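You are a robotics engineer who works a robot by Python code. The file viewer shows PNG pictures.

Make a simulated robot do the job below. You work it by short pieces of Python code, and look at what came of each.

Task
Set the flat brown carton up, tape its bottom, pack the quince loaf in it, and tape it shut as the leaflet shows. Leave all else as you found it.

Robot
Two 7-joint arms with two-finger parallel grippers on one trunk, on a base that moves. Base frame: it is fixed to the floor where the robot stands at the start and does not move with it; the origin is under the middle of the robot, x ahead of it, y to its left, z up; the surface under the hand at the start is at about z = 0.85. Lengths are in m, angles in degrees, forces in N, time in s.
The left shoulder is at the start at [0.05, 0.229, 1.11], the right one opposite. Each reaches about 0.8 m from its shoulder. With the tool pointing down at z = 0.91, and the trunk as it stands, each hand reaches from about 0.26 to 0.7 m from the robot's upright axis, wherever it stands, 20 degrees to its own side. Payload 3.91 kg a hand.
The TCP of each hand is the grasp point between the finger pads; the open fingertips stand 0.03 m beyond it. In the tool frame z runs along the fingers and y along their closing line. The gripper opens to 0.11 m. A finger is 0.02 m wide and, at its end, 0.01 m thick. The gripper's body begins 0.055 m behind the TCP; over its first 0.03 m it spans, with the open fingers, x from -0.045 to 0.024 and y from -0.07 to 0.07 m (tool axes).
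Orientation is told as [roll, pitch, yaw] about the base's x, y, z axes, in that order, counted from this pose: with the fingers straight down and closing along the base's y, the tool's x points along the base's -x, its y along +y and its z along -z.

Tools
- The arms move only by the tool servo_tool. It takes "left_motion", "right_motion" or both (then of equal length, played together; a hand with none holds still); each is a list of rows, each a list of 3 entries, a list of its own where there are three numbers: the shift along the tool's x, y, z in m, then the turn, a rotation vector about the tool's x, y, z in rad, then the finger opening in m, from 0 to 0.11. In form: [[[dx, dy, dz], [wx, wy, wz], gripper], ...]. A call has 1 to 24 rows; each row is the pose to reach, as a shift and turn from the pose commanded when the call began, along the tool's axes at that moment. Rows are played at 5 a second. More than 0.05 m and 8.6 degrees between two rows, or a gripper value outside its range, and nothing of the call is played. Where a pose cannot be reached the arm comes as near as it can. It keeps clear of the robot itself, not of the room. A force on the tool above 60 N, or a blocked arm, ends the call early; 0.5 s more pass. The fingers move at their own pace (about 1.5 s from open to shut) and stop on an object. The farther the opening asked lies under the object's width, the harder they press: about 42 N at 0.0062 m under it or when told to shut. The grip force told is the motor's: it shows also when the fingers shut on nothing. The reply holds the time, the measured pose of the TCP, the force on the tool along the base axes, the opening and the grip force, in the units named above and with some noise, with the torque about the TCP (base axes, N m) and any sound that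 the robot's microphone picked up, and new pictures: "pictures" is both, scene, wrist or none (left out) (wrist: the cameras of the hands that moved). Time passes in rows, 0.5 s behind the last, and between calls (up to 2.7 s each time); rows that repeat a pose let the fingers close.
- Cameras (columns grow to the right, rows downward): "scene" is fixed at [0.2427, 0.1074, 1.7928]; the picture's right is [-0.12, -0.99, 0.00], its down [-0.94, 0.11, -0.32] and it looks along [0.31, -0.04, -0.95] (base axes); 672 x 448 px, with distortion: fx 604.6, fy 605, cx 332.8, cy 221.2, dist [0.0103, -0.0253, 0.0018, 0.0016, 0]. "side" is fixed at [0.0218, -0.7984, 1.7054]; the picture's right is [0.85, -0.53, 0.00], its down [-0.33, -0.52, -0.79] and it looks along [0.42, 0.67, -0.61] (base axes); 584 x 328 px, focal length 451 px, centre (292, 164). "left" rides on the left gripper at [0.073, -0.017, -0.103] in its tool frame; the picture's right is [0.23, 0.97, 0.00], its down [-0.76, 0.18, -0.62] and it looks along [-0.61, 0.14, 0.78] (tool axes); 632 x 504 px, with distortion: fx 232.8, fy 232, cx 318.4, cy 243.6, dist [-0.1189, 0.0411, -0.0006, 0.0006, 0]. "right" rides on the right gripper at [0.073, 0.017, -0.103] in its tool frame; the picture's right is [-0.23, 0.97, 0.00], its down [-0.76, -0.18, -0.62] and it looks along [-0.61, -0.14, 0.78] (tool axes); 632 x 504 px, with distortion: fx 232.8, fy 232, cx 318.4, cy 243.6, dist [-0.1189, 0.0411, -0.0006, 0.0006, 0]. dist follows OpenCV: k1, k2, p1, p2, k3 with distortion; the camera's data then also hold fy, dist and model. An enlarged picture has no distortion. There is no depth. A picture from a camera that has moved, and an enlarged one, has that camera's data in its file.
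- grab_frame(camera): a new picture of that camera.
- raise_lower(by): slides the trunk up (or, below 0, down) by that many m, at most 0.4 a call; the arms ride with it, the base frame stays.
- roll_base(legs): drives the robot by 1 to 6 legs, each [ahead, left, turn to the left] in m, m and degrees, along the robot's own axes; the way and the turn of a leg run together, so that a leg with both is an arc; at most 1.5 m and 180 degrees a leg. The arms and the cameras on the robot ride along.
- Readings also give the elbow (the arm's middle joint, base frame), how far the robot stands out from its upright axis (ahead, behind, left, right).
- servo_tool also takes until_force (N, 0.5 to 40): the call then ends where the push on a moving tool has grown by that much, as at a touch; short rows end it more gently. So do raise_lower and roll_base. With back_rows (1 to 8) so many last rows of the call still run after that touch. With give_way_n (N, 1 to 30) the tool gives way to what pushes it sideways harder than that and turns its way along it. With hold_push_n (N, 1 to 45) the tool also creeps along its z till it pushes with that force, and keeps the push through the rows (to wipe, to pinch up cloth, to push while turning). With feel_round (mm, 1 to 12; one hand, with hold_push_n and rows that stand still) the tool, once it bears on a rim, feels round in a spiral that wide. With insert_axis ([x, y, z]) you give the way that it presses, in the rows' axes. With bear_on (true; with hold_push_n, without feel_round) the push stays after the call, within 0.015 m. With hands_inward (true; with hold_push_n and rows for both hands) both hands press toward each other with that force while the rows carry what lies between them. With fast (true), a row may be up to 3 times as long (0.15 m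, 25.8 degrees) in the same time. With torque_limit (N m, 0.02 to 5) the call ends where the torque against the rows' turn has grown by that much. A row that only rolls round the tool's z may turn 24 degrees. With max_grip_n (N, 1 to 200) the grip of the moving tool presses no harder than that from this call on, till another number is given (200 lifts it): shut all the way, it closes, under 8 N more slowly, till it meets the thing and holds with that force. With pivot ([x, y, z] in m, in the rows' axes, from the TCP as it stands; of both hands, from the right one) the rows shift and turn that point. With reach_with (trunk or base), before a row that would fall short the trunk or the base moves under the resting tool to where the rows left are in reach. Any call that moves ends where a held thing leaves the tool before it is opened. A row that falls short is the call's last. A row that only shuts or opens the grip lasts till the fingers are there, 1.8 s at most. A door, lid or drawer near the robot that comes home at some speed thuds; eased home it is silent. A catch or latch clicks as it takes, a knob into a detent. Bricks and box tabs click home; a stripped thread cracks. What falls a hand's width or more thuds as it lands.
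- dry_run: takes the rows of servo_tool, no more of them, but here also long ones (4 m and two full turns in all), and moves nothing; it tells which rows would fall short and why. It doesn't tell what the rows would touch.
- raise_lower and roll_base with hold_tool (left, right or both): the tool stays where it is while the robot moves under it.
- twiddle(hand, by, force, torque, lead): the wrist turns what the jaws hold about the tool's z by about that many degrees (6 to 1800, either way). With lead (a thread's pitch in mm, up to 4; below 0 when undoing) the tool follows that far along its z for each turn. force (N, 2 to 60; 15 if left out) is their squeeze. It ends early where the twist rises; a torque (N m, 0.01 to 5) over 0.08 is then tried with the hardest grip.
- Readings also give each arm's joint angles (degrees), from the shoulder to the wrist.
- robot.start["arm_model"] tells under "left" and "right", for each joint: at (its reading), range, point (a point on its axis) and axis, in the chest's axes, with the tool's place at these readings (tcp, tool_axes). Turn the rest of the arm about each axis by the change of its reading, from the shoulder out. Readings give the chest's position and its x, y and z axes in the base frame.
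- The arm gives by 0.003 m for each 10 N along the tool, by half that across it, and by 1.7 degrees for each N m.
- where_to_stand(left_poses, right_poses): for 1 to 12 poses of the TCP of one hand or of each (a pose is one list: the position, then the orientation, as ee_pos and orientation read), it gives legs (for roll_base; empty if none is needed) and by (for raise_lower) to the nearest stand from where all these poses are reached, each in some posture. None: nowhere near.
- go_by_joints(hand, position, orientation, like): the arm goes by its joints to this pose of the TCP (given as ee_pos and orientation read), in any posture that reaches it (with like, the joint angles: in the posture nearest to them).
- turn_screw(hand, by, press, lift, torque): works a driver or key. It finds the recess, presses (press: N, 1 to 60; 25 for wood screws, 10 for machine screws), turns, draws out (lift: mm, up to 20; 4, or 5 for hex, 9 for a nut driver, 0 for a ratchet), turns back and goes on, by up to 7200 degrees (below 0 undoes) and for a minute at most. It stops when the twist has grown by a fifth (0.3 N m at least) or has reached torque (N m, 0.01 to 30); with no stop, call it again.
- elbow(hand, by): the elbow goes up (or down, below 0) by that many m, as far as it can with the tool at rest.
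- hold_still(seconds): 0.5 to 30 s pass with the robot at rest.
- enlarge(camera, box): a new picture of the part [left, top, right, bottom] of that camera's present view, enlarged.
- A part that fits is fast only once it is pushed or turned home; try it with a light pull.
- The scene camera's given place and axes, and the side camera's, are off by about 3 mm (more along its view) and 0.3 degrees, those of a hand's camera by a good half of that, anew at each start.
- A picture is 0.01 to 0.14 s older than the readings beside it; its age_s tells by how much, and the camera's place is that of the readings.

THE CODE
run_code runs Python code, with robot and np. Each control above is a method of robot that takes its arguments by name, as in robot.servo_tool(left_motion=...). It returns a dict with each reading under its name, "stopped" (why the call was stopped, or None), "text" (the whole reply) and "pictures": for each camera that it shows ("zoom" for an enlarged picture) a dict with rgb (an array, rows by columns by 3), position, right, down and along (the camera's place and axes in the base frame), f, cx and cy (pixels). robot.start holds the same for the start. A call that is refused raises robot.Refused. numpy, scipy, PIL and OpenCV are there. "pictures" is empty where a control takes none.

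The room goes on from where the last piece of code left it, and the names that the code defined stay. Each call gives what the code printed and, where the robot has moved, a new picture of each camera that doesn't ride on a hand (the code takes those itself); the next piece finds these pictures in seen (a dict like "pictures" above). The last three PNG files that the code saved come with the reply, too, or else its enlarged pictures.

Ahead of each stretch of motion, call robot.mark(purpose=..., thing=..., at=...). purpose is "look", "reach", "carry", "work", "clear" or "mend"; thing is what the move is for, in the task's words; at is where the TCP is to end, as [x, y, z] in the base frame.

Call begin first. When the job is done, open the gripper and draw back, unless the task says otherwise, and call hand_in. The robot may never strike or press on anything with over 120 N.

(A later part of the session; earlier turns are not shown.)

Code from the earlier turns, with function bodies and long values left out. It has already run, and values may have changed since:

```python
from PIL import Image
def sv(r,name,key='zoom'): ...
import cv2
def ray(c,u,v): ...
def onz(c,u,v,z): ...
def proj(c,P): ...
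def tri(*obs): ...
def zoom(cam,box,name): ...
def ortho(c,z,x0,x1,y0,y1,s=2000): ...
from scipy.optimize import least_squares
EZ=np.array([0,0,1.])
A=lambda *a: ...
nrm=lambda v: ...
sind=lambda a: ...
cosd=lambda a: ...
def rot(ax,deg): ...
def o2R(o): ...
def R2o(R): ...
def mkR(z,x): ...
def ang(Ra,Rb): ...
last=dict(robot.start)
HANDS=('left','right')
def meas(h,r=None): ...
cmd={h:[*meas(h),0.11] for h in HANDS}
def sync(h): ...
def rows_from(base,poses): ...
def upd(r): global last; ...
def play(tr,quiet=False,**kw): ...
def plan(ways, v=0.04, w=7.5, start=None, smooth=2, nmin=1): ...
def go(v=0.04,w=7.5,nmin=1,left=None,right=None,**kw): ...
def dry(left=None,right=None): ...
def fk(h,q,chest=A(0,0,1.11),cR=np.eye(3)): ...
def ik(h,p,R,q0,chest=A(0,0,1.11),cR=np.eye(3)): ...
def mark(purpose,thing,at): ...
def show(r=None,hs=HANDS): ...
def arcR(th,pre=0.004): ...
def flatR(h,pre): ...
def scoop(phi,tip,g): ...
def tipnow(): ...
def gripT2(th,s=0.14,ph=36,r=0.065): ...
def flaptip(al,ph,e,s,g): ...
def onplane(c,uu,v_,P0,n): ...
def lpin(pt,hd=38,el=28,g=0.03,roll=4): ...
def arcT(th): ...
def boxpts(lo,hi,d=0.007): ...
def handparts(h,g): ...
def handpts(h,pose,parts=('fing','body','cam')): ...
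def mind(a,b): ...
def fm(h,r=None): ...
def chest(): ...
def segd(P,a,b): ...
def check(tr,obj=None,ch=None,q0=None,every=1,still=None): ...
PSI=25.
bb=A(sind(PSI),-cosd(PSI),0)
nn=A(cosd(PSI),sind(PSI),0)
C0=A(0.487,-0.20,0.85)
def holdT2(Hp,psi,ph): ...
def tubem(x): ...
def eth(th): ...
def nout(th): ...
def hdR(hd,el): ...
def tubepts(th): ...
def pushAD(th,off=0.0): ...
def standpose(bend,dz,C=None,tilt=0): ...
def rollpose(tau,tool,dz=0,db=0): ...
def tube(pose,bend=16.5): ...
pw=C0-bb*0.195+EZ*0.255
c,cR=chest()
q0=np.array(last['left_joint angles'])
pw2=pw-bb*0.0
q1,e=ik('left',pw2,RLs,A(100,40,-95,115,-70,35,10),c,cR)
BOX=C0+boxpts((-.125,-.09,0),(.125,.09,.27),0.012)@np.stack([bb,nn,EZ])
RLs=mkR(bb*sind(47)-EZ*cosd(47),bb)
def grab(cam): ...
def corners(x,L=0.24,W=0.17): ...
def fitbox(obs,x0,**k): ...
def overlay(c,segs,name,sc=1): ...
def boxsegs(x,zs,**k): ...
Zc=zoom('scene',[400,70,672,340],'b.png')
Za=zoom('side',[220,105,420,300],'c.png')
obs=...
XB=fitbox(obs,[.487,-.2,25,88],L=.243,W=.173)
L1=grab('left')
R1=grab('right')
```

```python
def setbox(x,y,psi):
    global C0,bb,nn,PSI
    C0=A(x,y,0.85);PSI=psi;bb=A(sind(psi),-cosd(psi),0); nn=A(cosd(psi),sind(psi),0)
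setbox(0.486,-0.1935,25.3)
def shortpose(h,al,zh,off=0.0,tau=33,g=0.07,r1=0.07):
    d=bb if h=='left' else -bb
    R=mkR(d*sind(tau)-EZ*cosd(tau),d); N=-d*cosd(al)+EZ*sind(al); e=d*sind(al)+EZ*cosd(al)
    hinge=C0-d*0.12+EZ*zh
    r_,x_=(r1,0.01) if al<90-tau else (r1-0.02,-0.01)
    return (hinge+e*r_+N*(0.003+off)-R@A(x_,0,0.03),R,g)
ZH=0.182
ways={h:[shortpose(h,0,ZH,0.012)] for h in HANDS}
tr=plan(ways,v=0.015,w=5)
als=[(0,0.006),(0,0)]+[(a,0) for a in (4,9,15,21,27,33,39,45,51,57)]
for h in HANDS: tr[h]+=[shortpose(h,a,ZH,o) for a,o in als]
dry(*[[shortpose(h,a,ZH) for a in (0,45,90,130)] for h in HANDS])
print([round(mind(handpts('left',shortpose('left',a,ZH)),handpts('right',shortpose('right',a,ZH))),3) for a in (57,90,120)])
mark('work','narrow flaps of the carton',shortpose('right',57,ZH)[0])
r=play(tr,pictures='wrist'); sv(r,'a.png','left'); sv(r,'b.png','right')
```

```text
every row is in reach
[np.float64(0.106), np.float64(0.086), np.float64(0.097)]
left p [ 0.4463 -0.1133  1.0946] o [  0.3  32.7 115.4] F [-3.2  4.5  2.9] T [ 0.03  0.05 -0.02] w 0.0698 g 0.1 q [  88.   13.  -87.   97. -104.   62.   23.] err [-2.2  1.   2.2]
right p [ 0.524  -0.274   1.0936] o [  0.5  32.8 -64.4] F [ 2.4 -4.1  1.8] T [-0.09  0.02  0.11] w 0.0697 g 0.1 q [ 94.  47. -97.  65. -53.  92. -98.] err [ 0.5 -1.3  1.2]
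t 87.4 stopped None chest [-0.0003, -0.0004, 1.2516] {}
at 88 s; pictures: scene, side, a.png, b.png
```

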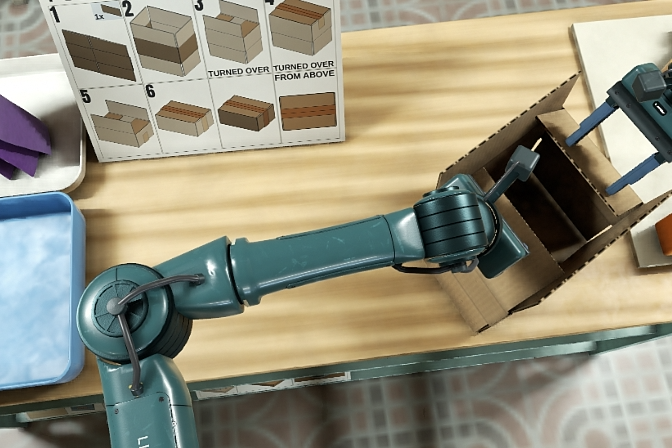

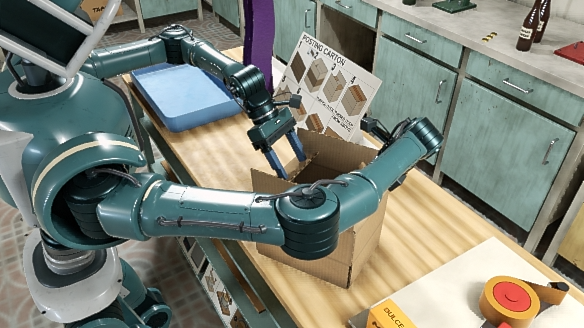

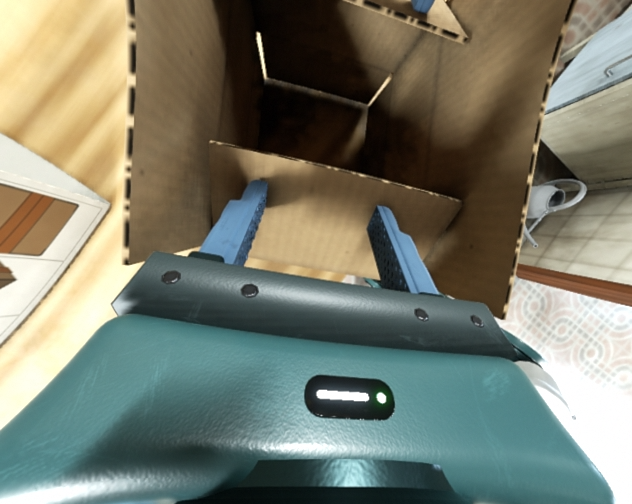

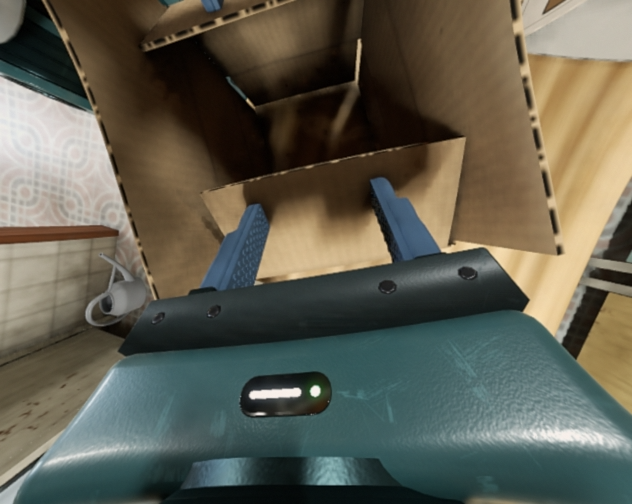

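```python
mark('work','narrow flaps of the carton',shortpose('right',122,ZH)[0])
r=play({h:[shortpose(h,a,ZH) for a in (64,71,78,85,92,99,106,112,118,122)] for h in HANDS},pictures='wrist'); sv(r,'a.png','left')
r=play({h:[shortpose(h,a,ZH) for a in (114,104,94,84,76)] for h in HANDS},pictures='wrist'); sv(r,'b.png','left'); sv(r,'c.png','right'); L1=r['pictures']['left'];R1=r['pictures']['right']
```

```text
left p [ 0.4483 -0.1179  1.0429] o [  0.5  33.3 115.6] F [ 0.5 -1.2  3.4] T [-0.12  0.04  0.09] w 0.0698 g 0.0 q [  83.   12.  -91.   96. -109.   57.   23.] err [-1.8 -0.3  4.2]
right p [ 0.5195 -0.2684  1.0415] o [  0.1  33.2 -64.3] F [-2.   1.3  3.3] T [ 0.1  -0.11  0.04] w 0.0698 g 0.0 q [  88.   46.  -97.   65.  -54.   87. -100.] err [-2.4  1.   2.8]
t 90.0 stopped None chest [-0.0019, 0.0011, 1.2489] {}
left p [ 0.4512 -0.1213  1.0778] o [  0.2  33.  115.5] F [-0.1  0.7  1.4] T [ 0.03 -0.05  0.07] w 0.0698 g 0.2 q [  87.   11.  -89.   95. -105.   60.   23.] err [-0.5 -0.3  0.2]
right p [ 0.5195 -0.2654  1.0782] o [ -0.1  32.9 -64.8] F [ 1.  -0.8  1.3] T [-0.05  0.03  0.07] w 0.0698 g 0.2 q [ 93.  47. -99.  67. -53.  89. -97.] err [-0.8  0.6  0.6]
t 92.1 stopped None chest [0.0001, -0.0003, 1.2513] {}
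at 92 s; pictures: scene, side, a.png, b.png, c.png
```

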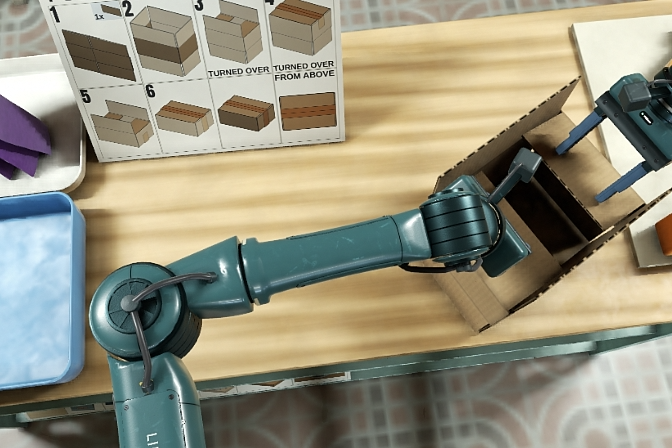

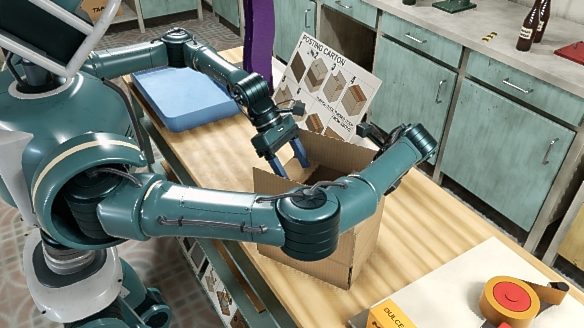

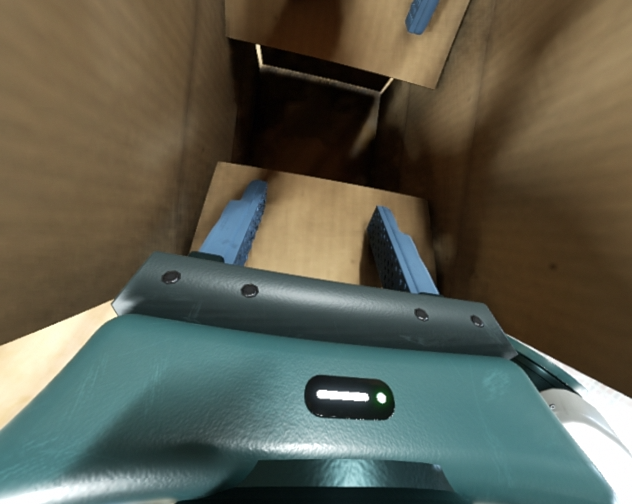

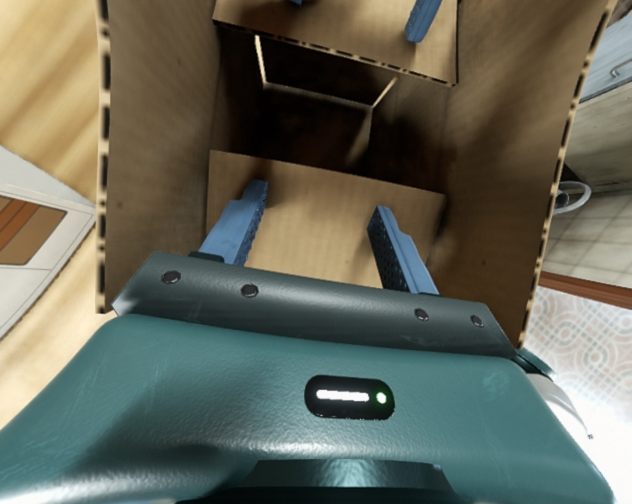

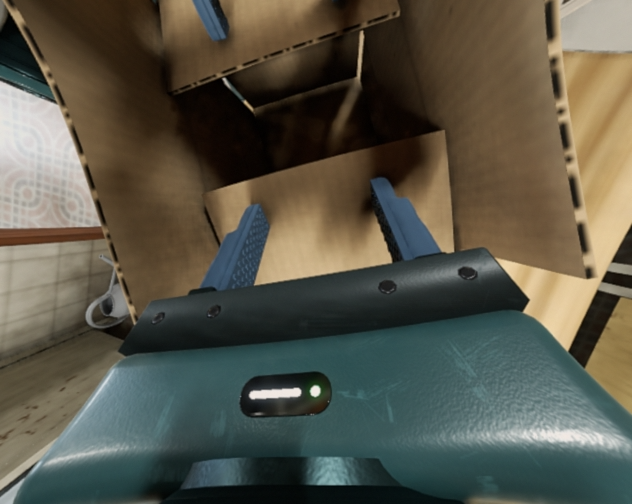

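```python
def sp(h,a): return shortpose(h,a,ZH,tau=np.interp(a,[115,160],[33,17]),r1=0.072)
print([round(mind(handpts('left',sp('left',a)),handpts('right',sp('right',a))),3) for a in (120,135,150,158)])
Q=(handpts('left',sp('left',158),('body',))-C0)@np.c_[bb,nn,EZ]; print(Q.min(0),Q.max(0))
dry(*[[sp(h,a) for a in (100,130,158)] for h in HANDS])
mark('work','narrow flaps of the carton',sp('right',158)[0])
r=play({h:[sp(h,a) for a in (86,96,106,115,123,130,137,143,149,154,158,158,158,158)] for h in HANDS},pictures='wrist'); sv(r,'a.png','left')
r=play({h:[sp(h,a) for a in (150,140,130,120,110,100,90,82,82,82)] for h in HANDS},pictures='wrist'); sv(r,'b.png','left'); sv(r,'c.png','right'); L1=r['pictures']['left'];R1=r['pictures']['right']
```

```text
[np.float64(0.083), np.float64(0.068), np.float64(0.059), np.float64(0.057)]
[-0.2073 -0.07    0.2052] [-0.0908  0.07    0.3984]
every row is in reach
left p [ 0.4447 -0.1069  1.0182] o [  0.4  17.7 115.5] F [ 1.6 -2.7  2.2] T [-0.07 -0.05  0.06] w 0.0698 g 0.1 q [  85.    6.  -94.   87. -100.   68.   19.] err [ 0.3 -1.4  1.7]
right p [ 0.5277 -0.2811  1.0166] o [  0.2  18.  -64.3] F [-0.5  2.4  1.7] T [ 0.03  0.09 -0.02] w 0.0698 g 0.1 q [  92.   47. -103.   72.  -67.   80.  -94.] err [0.1 0.4 0.1]
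t 95.0 stopped None chest [0.0001, -0.0003, 1.2512] {'left_mean force': [1.11, -2.46, 1.69], 'right_mean force': [-1.26, 2.4, 1.05]}
left p [ 0.4524 -0.126   1.0728] o [  0.4  32.9 115.4] F [ 0.5 -0.6  0.1] T [ 0.02  0.01 -0.02] w 0.0698 g 0.2 q [  86.   10.  -89.   94. -105.   60.   22.] err [-0.7 -2.  -0. ]
right p [ 0.5201 -0.264   1.073 ] o [  0.1  32.8 -64.5] F [-0.5 -0.2 -0.2] T [ 0.   -0.02 -0.02] w 0.0698 g 0.0 q [ 92.  47. -97.  67. -54.  89. -97.] err [ 1.2 -1.   0.2]
t 97.3 stopped None chest [0.0003, -0.0004, 1.2512] {'left_mean force': [-0.23, 0.02, -0.01], 'right_mean force': [0.0, -0.03, 0.12]}
at 97 s; pictures: scene, side, a.png, b.png, c.png
```

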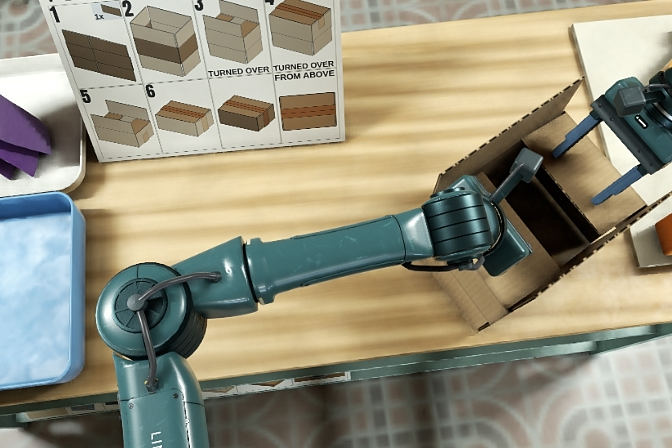

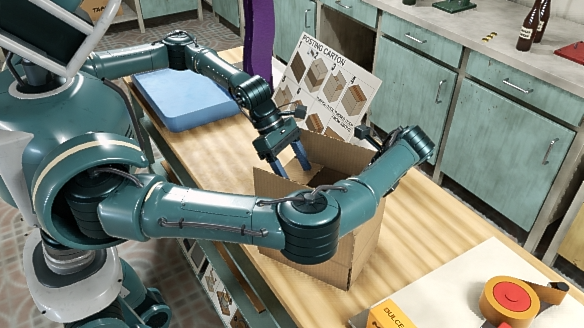

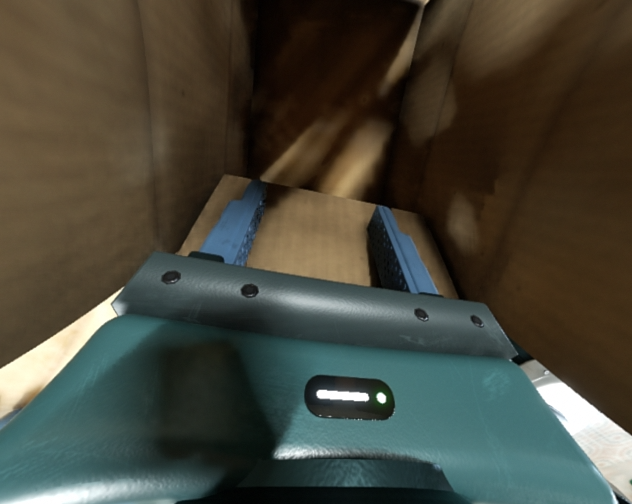

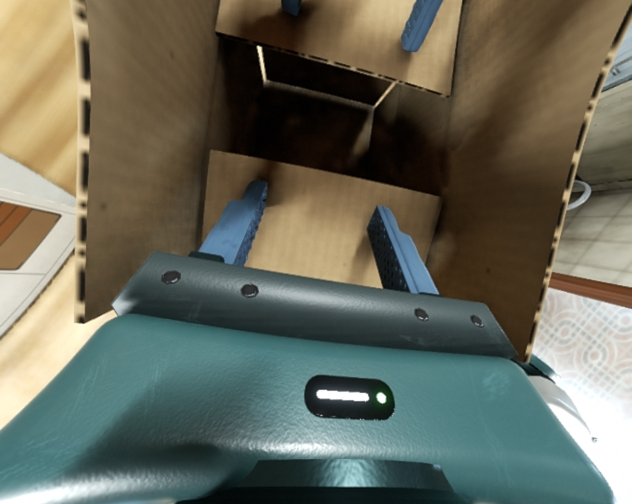

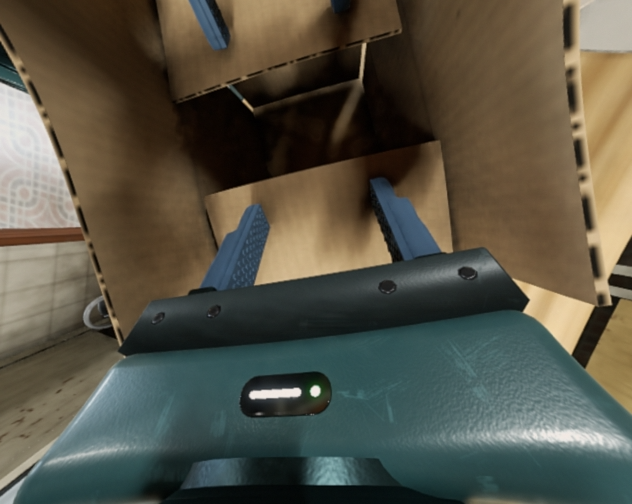

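```python
def loc(p): return (np.array(p)-C0)@np.c_[bb,nn,EZ]
for n,l,r_ in [('Lflap far',(210,151),(401,29)),('Lflap near',(441,198),(175,99)),('Rflap far',(217,31),(441,142)),('Rflap near',(451,94),(206,196))]:
    p,e=tri((L1,*l),(R1,*r_)); print(n,loc(p),e)
```

```text
Lflap far [-0.0395  0.0729  0.1916] [0.0005, 0.0005]
Lflap near [-0.0369 -0.0892  0.1931] [0.0004, 0.0004]
Rflap far [0.036  0.0833 0.1915] [0.0008, 0.0008]
Rflap near [ 0.0378 -0.0797  0.1938] [0.0011, 0.0011]
at 97 s; pictures: none, as the robot has not moved
```

```python
setbox(*(C0-nn*0.003)[:2],25.0)
def longpose(h,al,zh,off=0.0,r=0.066,s=None,db=None,tau=None):
    s=s or (1 if h=='left' else -1); d=-s*nn; din=bb if h=='left' else -bb
    tau=tau or np.interp(al,[0,90],[38,48]); lean=np.interp(al,[0,80],[10,4])
    R=mkR(din*sind(tau)-EZ*cosd(tau),din); R=rot(np.cross(d,EZ),lean)@R
    N=-d*cosd(al)+EZ*sind(al); e=d*sind(al)+EZ*cosd(al)
    hinge=C0-d*0.085+EZ*zh-din*(0.008 if db is None else db)
    y=0.01*np.sign(R[:,1]@d)
    return (hinge+e*r+N*(0.003+off)-R@A(-0.01,y,0.03),R,0.0)
ZL=0.185
ways={}
for h in HANDS:
    a0=-6 if h=='left' else 0
    p,R,g=longpose(h,a0,ZL,0.008); din=bb if h=='left' else -bb; s=1 if h=='left' else -1
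    ways[h]=[(cmd[h][0]+EZ*0.06,cmd[h][1],0.03),(p+EZ*0.045-s*nn*0.07-din*0.02,R,0.0),(p+EZ*0.04+s*nn*0.006,R,0.0),(p,R,0.0)]
    print(h,loc(p),R[:,2]@np.c_[bb,nn,EZ])
tr=plan(ways,v=0.025,w=5); n0=len(tr['left'])
als=(0,5,11,18,25,32,39,46,53,60,67,74,80,85,89,92)
for h in HANDS: tr[h]+=[longpose(h,-5 if h=='left' else 0,ZL,0.001)]+[longpose(h,a,ZL) for a in als]
dry(*[ways[h]+[longpose(h,45,ZL),longpose(h,92,ZL)] for h in HANDS])
FL=np.vstack([C0+boxpts((-.12,s*.085,.185),(.12,s*.092,.272),0.008)@np.stack([bb,nn,EZ]) for s in (1,-1)])
check(tr,every=3); print([[round(mind(FL,handpts(h,x)),3) for x in tr[h][:n0]] for h in HANDS])
```

```text
left [-0.0186  0.1179  0.2771] [ 0.6157 -0.1368 -0.776 ]
right [ 0.0186 -0.111   0.2786] [-0.6157  0.1368 -0.776 ]
every row is in reach
 0 hh 0.084 Lh-Rarm 0.174 Rh-Larm 0.176 aa 0.261 l [88, 11, -87, 95, -104, 62, 22] e0 r [94, 47, -97, 68, -53, 91, -95] e0
 3 hh 0.065 Lh-Rarm 0.162 Rh-Larm 0.154 aa 0.249 l [91, 9, -81, 87, -94, 64, 15] e0 r [100, 53, -95, 78, -50, 90, -91] e0
 6 hh 0.096 Lh-Rarm 0.190 Rh-Larm 0.173 aa 0.259 l [89, 5, -76, 68, -86, 65, 0] e0 r [102, 65, -93, 96, -47, 84, -87] e0
 9 hh 0.136 Lh-Rarm 0.228 Rh-Larm 0.227 aa 0.299 l [88, 0, -75, 53, -83, 66, -12] e0 r [101, 74, -94, 107, -49, 82, -87] e0
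12 hh 0.111 Lh-Rarm 0.206 Rh-Larm 0.206 aa 0.278 l [86, 2, -77, 59, -85, 63, -8] e0 r [98, 73, -95, 106, -50, 79, -89] e0
15 hh 0.085 Lh-Rarm 0.183 Rh-Larm 0.174 aa 0.255 l [85, 4, -79, 67, -89, 59, -2] e0 r [97, 68, -95, 100, -48, 79, -90] e0
18 hh 0.080 Lh-Rarm 0.168 Rh-Larm 0.147 aa 0.239 l [84, 6, -81, 75, -94, 54, 5] e0 r [95, 63, -95, 94, -46, 80, -92] e0
21 hh 0.059 Lh-Rarm 0.155 Rh-Larm 0.138 aa 0.234 l [82, 7, -83, 81, -100, 50, 10] e0 r [92, 59, -96, 88, -44, 81, -94] e0
24 hh 0.042 Lh-Rarm 0.154 Rh-Larm 0.141 aa 0.238 l [80, 8, -85, 84, -107, 45, 14] e0 r [89, 56, -96, 83, -42, 81, -97] e0
27 hh 0.039 Lh-Rarm 0.158 Rh-Larm 0.147 aa 0.243 l [78, 9, -86, 84, -109, 43, 15] e0 r [86, 55, -96, 81, -42, 80, -99] e0
[[np.float64(0.016), np.float64(0.032), np.float64(0.041), np.float64(0.043), np.float64(0.04), np.float64(0.033), np.float64(0.018), np.float64(0.018), np.float64(0.021), np.float64(0.014), np.float64(0.009)], [np.float64(0.015), np.float64(0.031), np.float64(0.043), np.float64(0.043), np.float64(0.046), np.float64(0.04), np.float64(0.023), np.float64(0.018), np.float64(0.02), np.float64(0.008), np.float64(0.004)]]
at 97 s; pictures: scene, side
```

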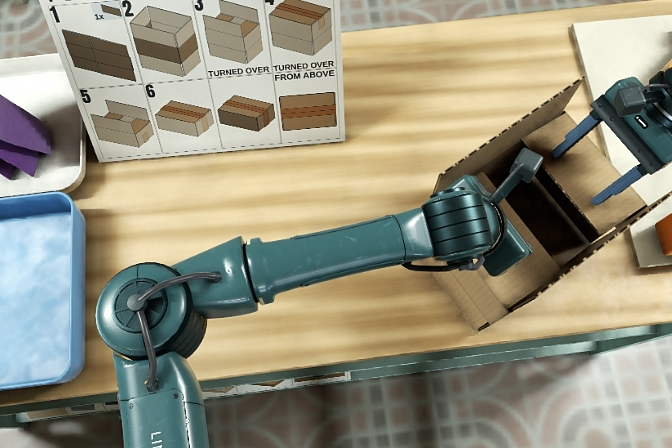

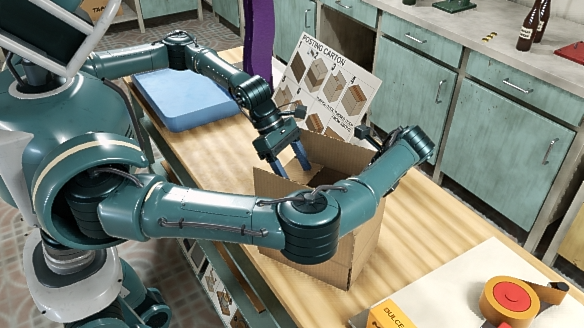

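```python
en=[loc(onz(L1,562,235,1.12))[1],loc(onz(R1,62,195,1.12))[1]]; ef=[loc(onz(L1,84,160,1.12))[1],loc(onz(R1,588,150,1.12))[1]]; print(en,ef)
assert min(en)>-0.094 and max(ef)<0.104
mark('work','wide flaps of the carton',longpose('right',92,ZL)[0])
r=play({h:tr[h][:n0+9] for h in HANDS},pictures='wrist'); sv(r,'a.png','left'); sv(r,'b.png','right')
```

```text
[np.float64(-0.09643620595066932), np.float64(-0.09346524812170288)] [np.float64(0.08529616373600832), np.float64(0.09504170343067567)]
Traceback (most recent call last):
  File "code62", line 3, in <module>
    assert min(en)>-0.094 and max(ef)<0.104
           ^^^^^^^^^^^^^^^^^^^^^^^^^^^^^^^^
AssertionError
at 97 s; pictures: none, as the robot has not moved
```

```python
setbox(*(C0-nn*0.001)[:2],26.0)
ways={}
for h in HANDS:
    a0=-4 if h=='left' else -6
    p,R,g=longpose(h,a0,ZL,0.008); din=bb if h=='left' else -bb; s=1 if h=='left' else -1
    ways[h]=[(cmd[h][0]+EZ*0.06,cmd[h][1],0.03),(p+EZ*0.045-s*nn*0.07-din*0.02,R,0.0),(p+EZ*0.04+s*nn*0.006,R,0.0),(p,R,0.0)]
tr=plan(ways,v=0.025,w=5); n0=len(tr['left'])
for h in HANDS: tr[h]+=[longpose(h,-5,ZL,0.001)]+[longpose(h,a,ZL) for a in als]
mark('work','wide flaps of the carton',longpose('right',92,ZL)[0])
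r=play({h:tr[h][:n0+9] for h in HANDS},pictures='wrist'); sv(r,'a.png','left'); sv(r,'b.png','right')
```

```text
FELL SHORT
left p [ 0.5406 -0.1405  1.1224] o [  5.7  44.1 122.5] F [45.2 13.8 16.2] T [ 0.29 -0.79  0.52] w 0.0 g 31.0 q [  84.    8.  -81.   76. -100.   52.    9.] err [20.  12.5 12. ]
right p [ 0.4306 -0.244   1.1213] o [  6.8  43.4 -57.5] F [-41.5 -22.9  31.5] T [-0.24  0.77  0.5 ] w 0.0 g 27.9 q [ 94.  62. -95.  91. -44.  85. -93.] err [-13.6  -6.6  10.9]
t 101.7 stopped None chest [-0.0034, -0.0002, 1.2527] {}
time: 101.7
left_ee_pos: [0.5406, -0.1405, 1.1224]
left_orientation: [5.7, 44.1, 122.5]
left_ft_force: [45.2, 13.8, 16.2]
left_ft_torque: [0.29, -0.79, 0.52]
left_width: 0.0
left_grip_force: 31.0
left_joint angles: [84.3, 7.5, -80.9, 76.4, -99.6, 52.5, 9.0]
left_elbow: [0.3585, 0.2514, 1.2278]
right_ee_pos: [0.4306, -0.244, 1.1213]
right_orientation: [6.8, 43.4, -57.5]
right_ft_force: [-41.5, -22.9, 31.5]
right_ft_torque: [-0.24, 0.77, 0.5]
right_width: 0.0
right_grip_force: 27.9
right_joint angles: [94.4, 62.1, -95.1, 91.2, -44.1, 84.9, -93.4]
right_elbow: [0.2132, -0.4963, 1.2654]
left joints allow a turn about the tool's z of: [180.0, -180.0]
right joints allow a turn about the tool's z of: [280.0, -80.0]
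trunk travel left (down, up): [-0.471, 0.032]
robot x, y, heading: [0.0026, -0.0022, -0.1]
stands out: [0.583, 0.295, 0.313, 0.555]
chest position: [-0.0034, -0.0002, 1.2527]
chest axes: [[1.0, -0.0002, 0.0032], [0.0002, 1.0, -0.0005], [-0.0032, 0.0005, 1.0]]
left p [ 0.5406 -0.1405  1.1224] o [  5.7  44.1 122.5] F [45.2 13.8 16.2] T [ 0.29 -0.79  0.52] w 0.0 g 31.0 q [  84.    8.  -81.   76. -100.   52.    9.] err [0. 0. 0.]
right p [ 0.4306 -0.244   1.1213] o [  6.8  43.4 -57.5] F [-41.5 -22.9  31.5] T [-0.24  0.77  0.5 ] w 0.0 g 27.9 q [ 94.  62. -95.  91. -44.  85. -93.] err [0. 0. 0.]
t 101.7 stopped None chest [-0.0034, -0.0002, 1.2527] {}
at 102 s; pictures: scene, side, a.png, b.png
```

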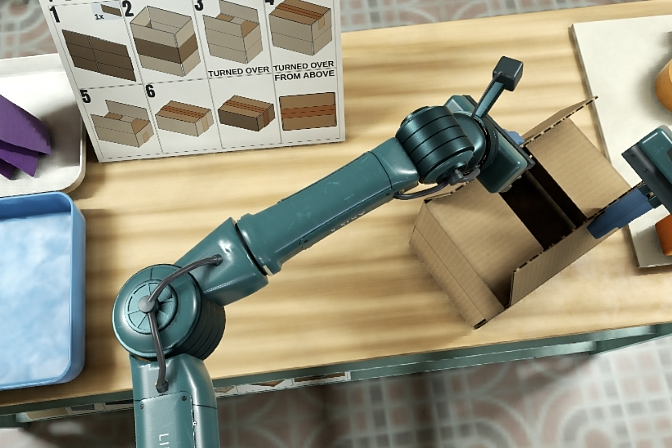

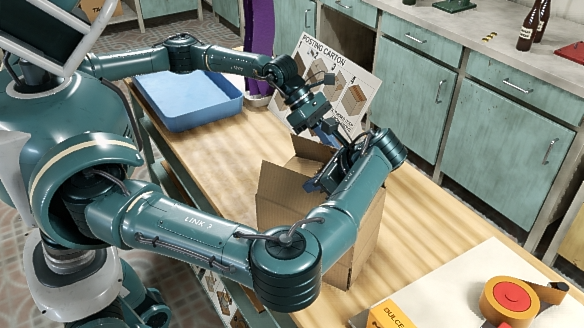

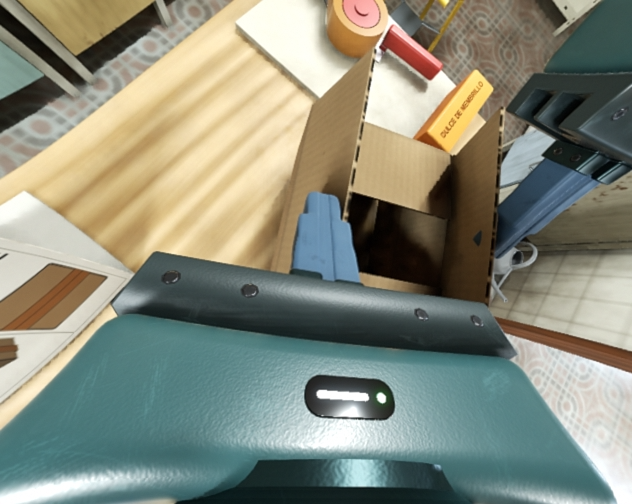

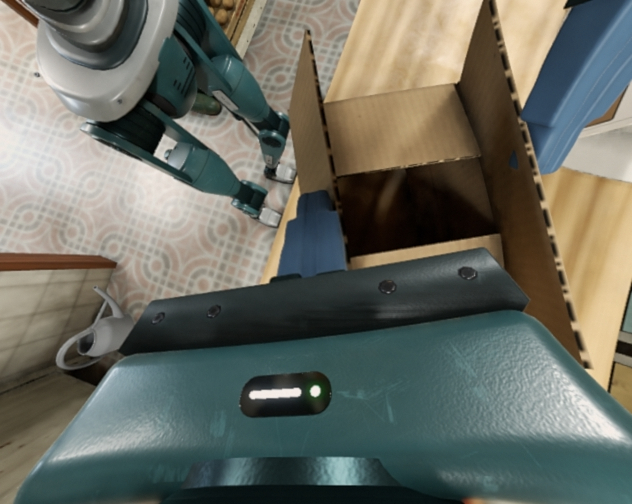

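```python
Zl=zoom('left',[320,90,520,300],'a.png'); Zr=zoom('right',[290,50,540,270],'b.png')
for h in HANDS: cmd[h]=list(tr[h][n0+8])
mark('mend','wide flaps of the carton',longpose('right',0,ZL,0.003)[0])
r=play({h:[longpose(h,a,ZL,o) for a,o in ((36,0),(26,0),(17,0),(8,0),(0,0.003))] for h in HANDS},pictures='wrist'); sv(r,'c.png','right'); L1=r['pictures']['left'];R1=r['pictures']['right']
```

```text
left p [ 0.5685 -0.1328  1.1275] o [ 13.1  37.2 123.7] F [ 0.2  0.2 -0.3] T [0.05 0.05 0.  ] w 0.0 g 31.5 q [ 86.   2. -76.  59. -86.  63.  -7.] err [-1.  -0.8 -1.1]
right p [ 0.395  -0.2582  1.1287] o [ 12.7  37.1 -56.2] F [-0.7 -0.3 -0.8] T [-0.01 -0.05 -0.03] w 0.0 g 28.6 q [ 97.  73. -93. 106. -50.  80. -89.] err [-0.2  0.2  0.1]
t 103.2 stopped None chest [0.0007, 0.0009, 1.2522] {}
at 103 s; pictures: scene, side, a.png, b.png, c.png
```

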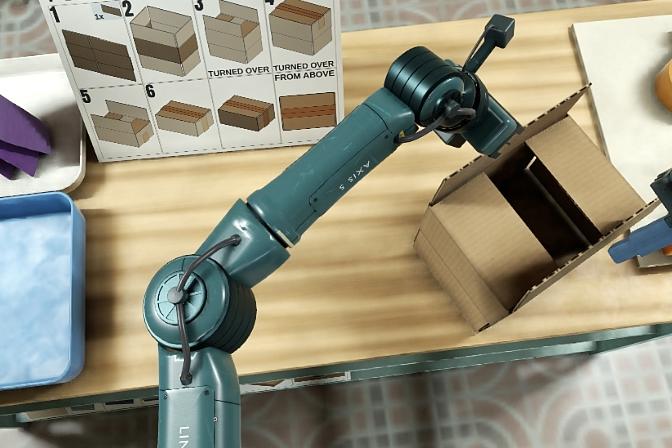

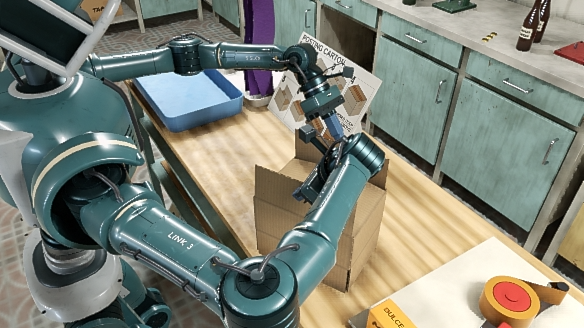

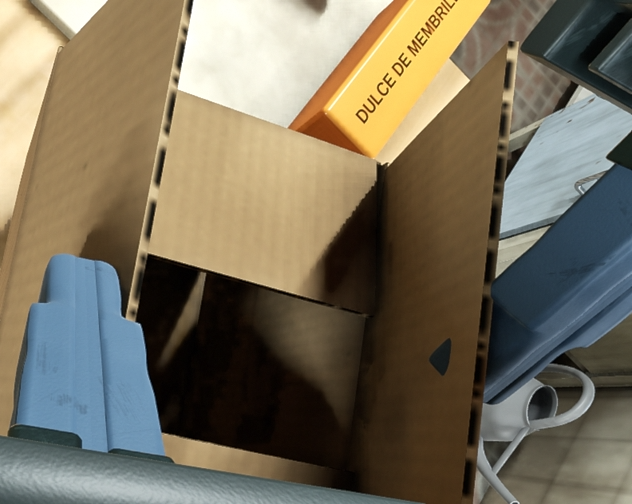

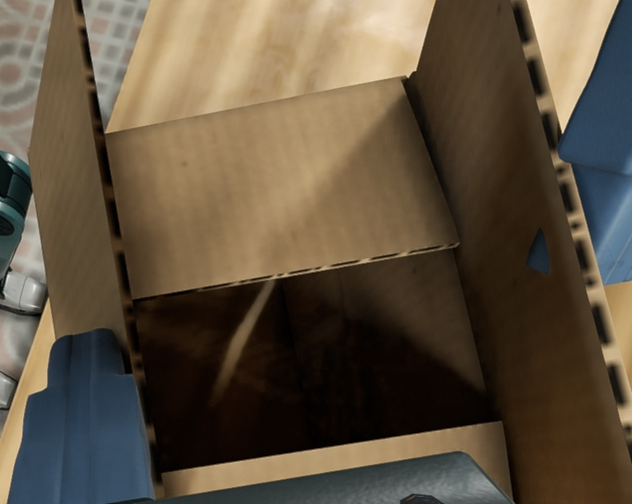

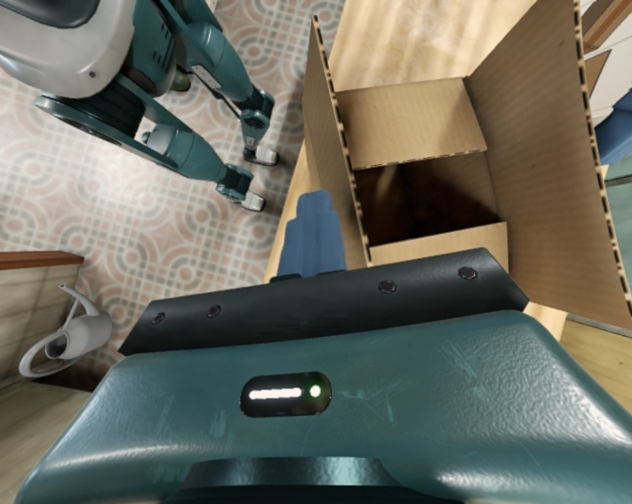

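```python
def play(tr,quiet=False,tol=0.02,**kw):
    n=len(next(iter(tr.values()))); k=int(np.ceil(n/24)); ed=np.linspace(0,n,k+1).round().astype(int)
    for i in range(k):
        a={h+'_motion':rows_from(cmd[h],tr[h][ed[i]:ed[i+1]]) for h in tr}
        r=upd(robot.servo_tool(**a,**kw))
        for h in tr: cmd[h]=list(tr[h][ed[i+1]-1])
        if r['stopped']:
            for h in tr: sync(h)
            break
        if any(np.linalg.norm(meas(h)[0]-cmd[h][0])>tol or ang(meas(h)[1],cmd[h][1])>6 for h in tr) and 'hold_push_n' not in kw:
            print('FAR FROM COMMAND (cmd kept)'); print(r['text']); r['stopped']='short'; break
    if not quiet: show(hs=list(tr))
    return r
print([loc(onz(R1,*uv,1.119)) for uv in ((314,16),(369,262),(578,10),(630,315))])
def sp(h,a): return shortpose(h,a,ZH,tau=np.interp(a,[90,150,172],[33,18,6]),r1=0.074)
print([round(mind(handpts('left',sp('left',a)),handpts('right',sp('right',a))),3) for a in (90,120,135,150,160,172)])
ways={}
for h in HANDS:
    p,R,g=cmd[h]; din=bb if h=='left' else -bb; s=1 if h=='left' else -1; e=sp(h,76)
    ways[h]=[(p+EZ*0.04+s*nn*0.004,R,0.0),(p+EZ*0.045-s*nn*0.07-din*0.02,R,0.0),(e[0]+EZ*0.055,e[1],0.04),e]
tr=plan(ways,v=0.025,w=5)
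dry(*[ways[h]+[sp(h,130),sp(h,172)] for h in HANDS])
```

```text
[array([-0.1214, -0.0819,  0.269 ]), array([ 0.0382, -0.0777,  0.269 ]), array([-0.0952,  0.0846,  0.269 ]), array([0.1051, 0.0872, 0.269 ])]
[np.float64(0.078), np.float64(0.047), np.float64(0.042), np.float64(0.044), np.float64(0.032), np.float64(0.022)]
every row is in reach
at 103 s; pictures: scene, side
```

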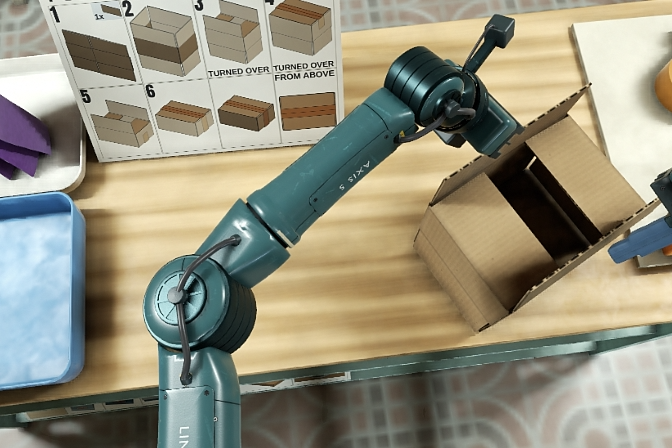

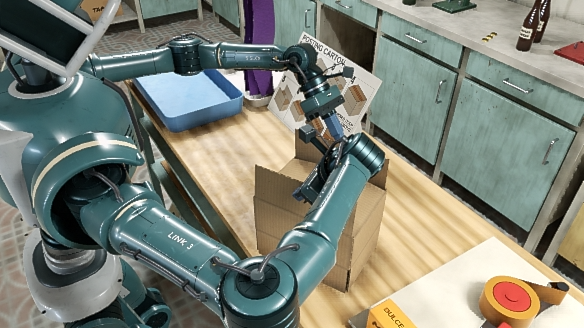

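```python
setbox(*(C0+nn*0.002)[:2],26.8)
ways={}
for h in HANDS:
    p,R,g=cmd[h]; din=bb if h=='left' else -bb; s=1 if h=='left' else -1; e=sp(h,76)
    ways[h]=[(p+EZ*0.04+s*nn*0.004,R,0.0),(p+EZ*0.045-s*nn*0.07-din*0.02,R,0.0),(e[0]+EZ*0.055,e[1],0.04),e]
tr=plan(ways,v=0.025,w=5)
for h in HANDS: tr[h]+=[sp(h,a) for a in (86,96,106,116,126,135,143,150,156)]
mark('mend','narrow flaps of the carton',sp('right',172)[0])
r=play(tr)
r=play({h:[sp(h,a) for a in (161,165,169,172,174,174,174)] for h in HANDS},until_force=10,pictures='wrist'); sv(r,'a.png','left'); sv(r,'b.png','right')
```

```text
left p [ 0.4419 -0.1124  1.0157] o [  0.1  14.7 116.6] F [ 0.9 -2.6  1.2] T [-0.11 -0.02  0.01] w 0.0704 g 0.0 q [ 87.   3. -95.  85. -98.  70.  20.] err [-0.2 -1.3  0.3]
right p [ 0.5263 -0.2785  1.0158] o [ -0.1  14.9 -63.3] F [-0.3  1.8  1.5] T [0.04 0.02 0.04] w 0.0703 g 0.2 q [  93.   46. -105.   75.  -69.   79.  -92.] err [ 0.1 -0.9  0.4]
t 107.5 stopped None chest [-0.0003, 0.0, 1.2521] {}
left p [ 0.4363 -0.1024  1.0094] o [  0.1   6.2 116.6] F [ 0.8 -2.9  1.2] T [-0.06 -0.02  0.02] w 0.0704 g 0.1 q [ 87.  -0. -96.  80. -93.  77.  18.] err [-0.7 -1.4 -0.1]
right p [ 0.5312 -0.2872  1.0089] o [  0.2   6.  -63.3] F [-0.5  1.8  0.3] T [ 0.07  0.04 -0.02] w 0.0703 g 0.1 q [  95.   46. -108.   78.  -78.   76.  -87.] err [-0.1  0.5 -0.6]
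t 109.0 stopped None chest [-0.0002, 0.0, 1.2521] {'left_mean force': [0.76, -2.67, 0.59], 'right_mean force': [-1.17, 2.65, 0.57]}
at 109 s; pictures: scene, side, a.png, b.png
```

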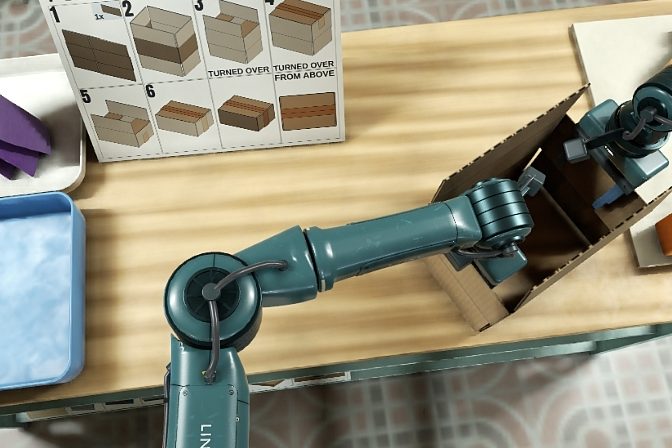

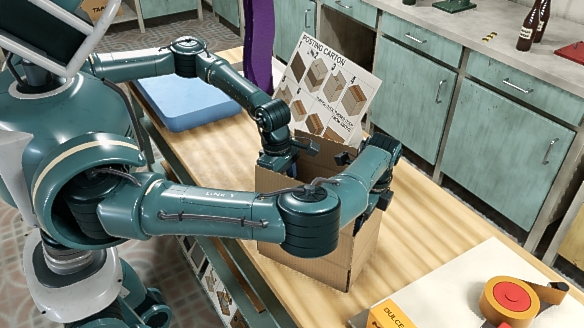

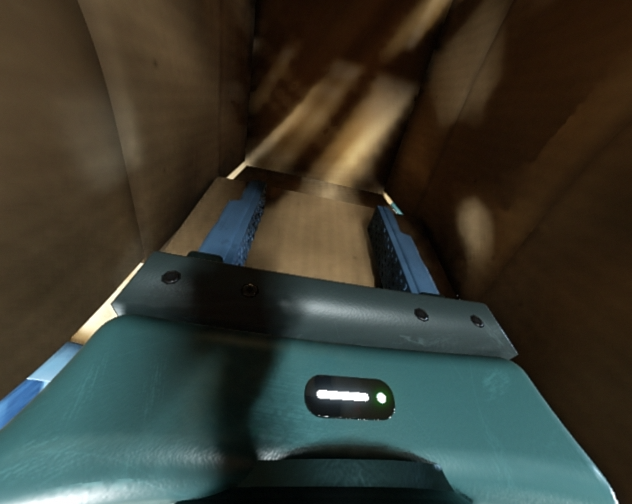

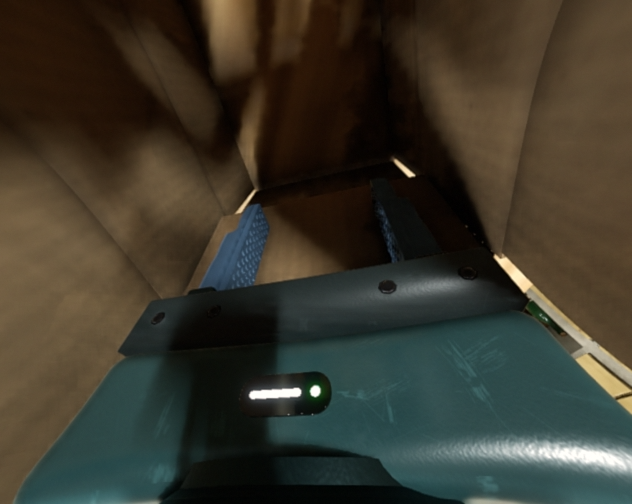

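```python
mark('clear','narrow flaps of the carton',sp('right',80)[0])
r=play({h:[sp(h,a) for a in (167,158,148,137,126,114,102,90,80)] for h in HANDS},pictures='wrist'); sv(r,'b.png','left'); sv(r,'c.png','right'); L1=r['pictures']['left'];R1=r['pictures']['right']
```

```text
left p [ 0.45   -0.1274  1.0738] o [  0.2  32.9 116.6] F [ 0.3  0.8 -0.4] T [ 0.01  0.01 -0.02] w 0.0704 g 0.0 q [  88.   10.  -91.   95. -106.   59.   26.] err [-0.2 -0.3 -1.1]
right p [ 0.5179 -0.2614  1.075 ] o [  0.3  32.9 -63.1] F [ 0.8 -0.3  0.5] T [ 0.01 -0.01  0.  ] w 0.0703 g 0.1 q [ 93.  47. -99.  68. -53.  89. -98.] err [-0.2  0.1  0.1]
t 111.4 stopped None chest [0.0002, 0.0003, 1.252] {}
at 111 s; pictures: scene, side, b.png, c.png
```

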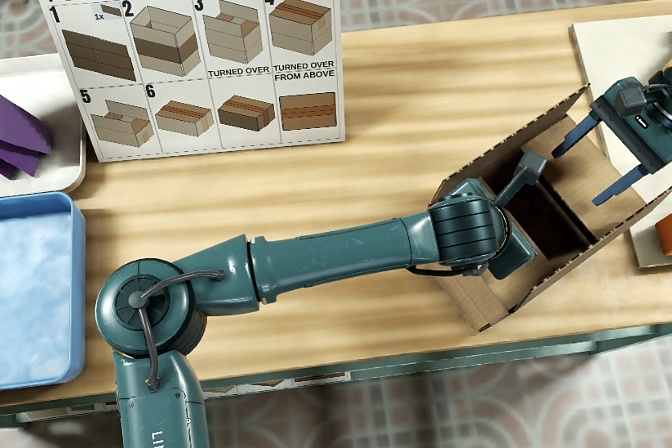

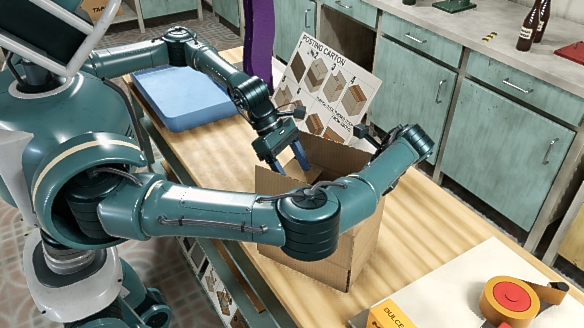

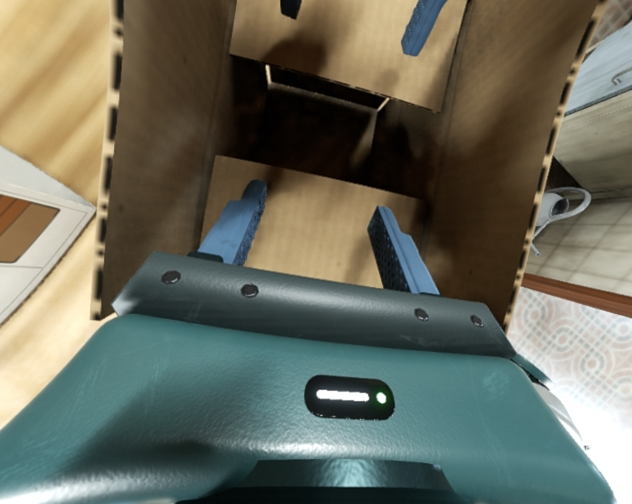

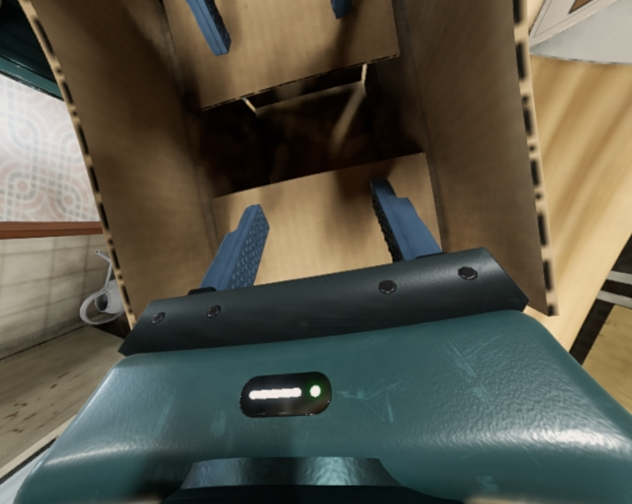

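```python
for n,l,r_ in [('Lflap far',(216,155),(399,55)),('Lflap near',(421,200),(200,108)),('Rflap far',(230,54),(425,153)),('Rflap near',(439,110),(214,198))]:
    p,e=tri((L1,*l),(R1,*r_)); print(n,loc(p),e)
print([loc(onz(L1,*uv,1.12)) for uv in ((96,318),(117,10),(510,320),(595,10))],[loc(onz(R1,*uv,1.12)) for uv in ((133,320),(35,10),(554,314),(521,10))])
```

```text
Lflap far [-0.0356  0.0742  0.18  ] [0.0007, 0.0007]
Lflap near [-0.037  -0.0803  0.1826] [0.0026, 0.0026]
Rflap far [0.036  0.0779 0.1809] [0.0014, 0.0014]
Rflap near [ 0.0351 -0.0818  0.1831] [0.0018, 0.0018]
[array([-0.1174,  0.0768,  0.27  ]), array([-0.0164,  0.0786,  0.27  ]), array([-0.0965, -0.0902,  0.27  ]), array([ 0.0302, -0.0853,  0.27  ])] [array([ 0.0963, -0.0819,  0.27  ]), array([-0.0285, -0.0828,  0.27  ]), array([0.1167, 0.0826, 0.27  ]), array([0.0179, 0.0812, 0.27  ])]
at 111 s; pictures: none, as the robot has not moved
```

```python
setbox(*(C0-nn*0.0025)[:2],27.5)
ways={}
for h in HANDS:
    p,R,g=longpose(h,2,ZL,0.008); din=bb if h=='left' else -bb; s=1 if h=='left' else -1
    ways[h]=[(cmd[h][0]+EZ*0.06,cmd[h][1],0.03),(p+EZ*0.045-s*nn*0.07-din*0.02,R,0.0),(p+EZ*0.04+s*nn*0.004,R,0.0),(p,R,0.0)]
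mark('work','wide flaps of the carton',longpose('right',92,ZL)[0])
r=play(plan(ways,v=0.025,w=5),quiet=True)
r=play({h:[longpose(h,a,ZL) for a in (3,9,16,23,30,37,44,51)] for h in HANDS},until_force=16,pictures='wrist'); sv(r,'a.png','left'); sv(r,'b.png','right')
```

```text
left p [ 0.5174 -0.1525  1.1088] o [  8.5  43.5 123.4] F [5.8 2.  2.2] T [ 0.   -0.19  0.13] w 0.0 g 32.4 q [  84.    7.  -84.   80. -100.   50.   13.] err [2.2 1.5 2.6]
right p [ 0.4469 -0.2383  1.1075] o [  7.7  43.6 -57. ] F [-6.6 -2.1  2.6] T [-0.01  0.13  0.06] w 0.0001 g 29.8 q [ 94.  60. -96.  88. -44.  83. -96.] err [-1.8 -1.3  1.3]
t 117.7 stopped None chest [-0.0004, 0.0, 1.2516] {}
at 118 s; pictures: scene, side, a.png, b.png
```

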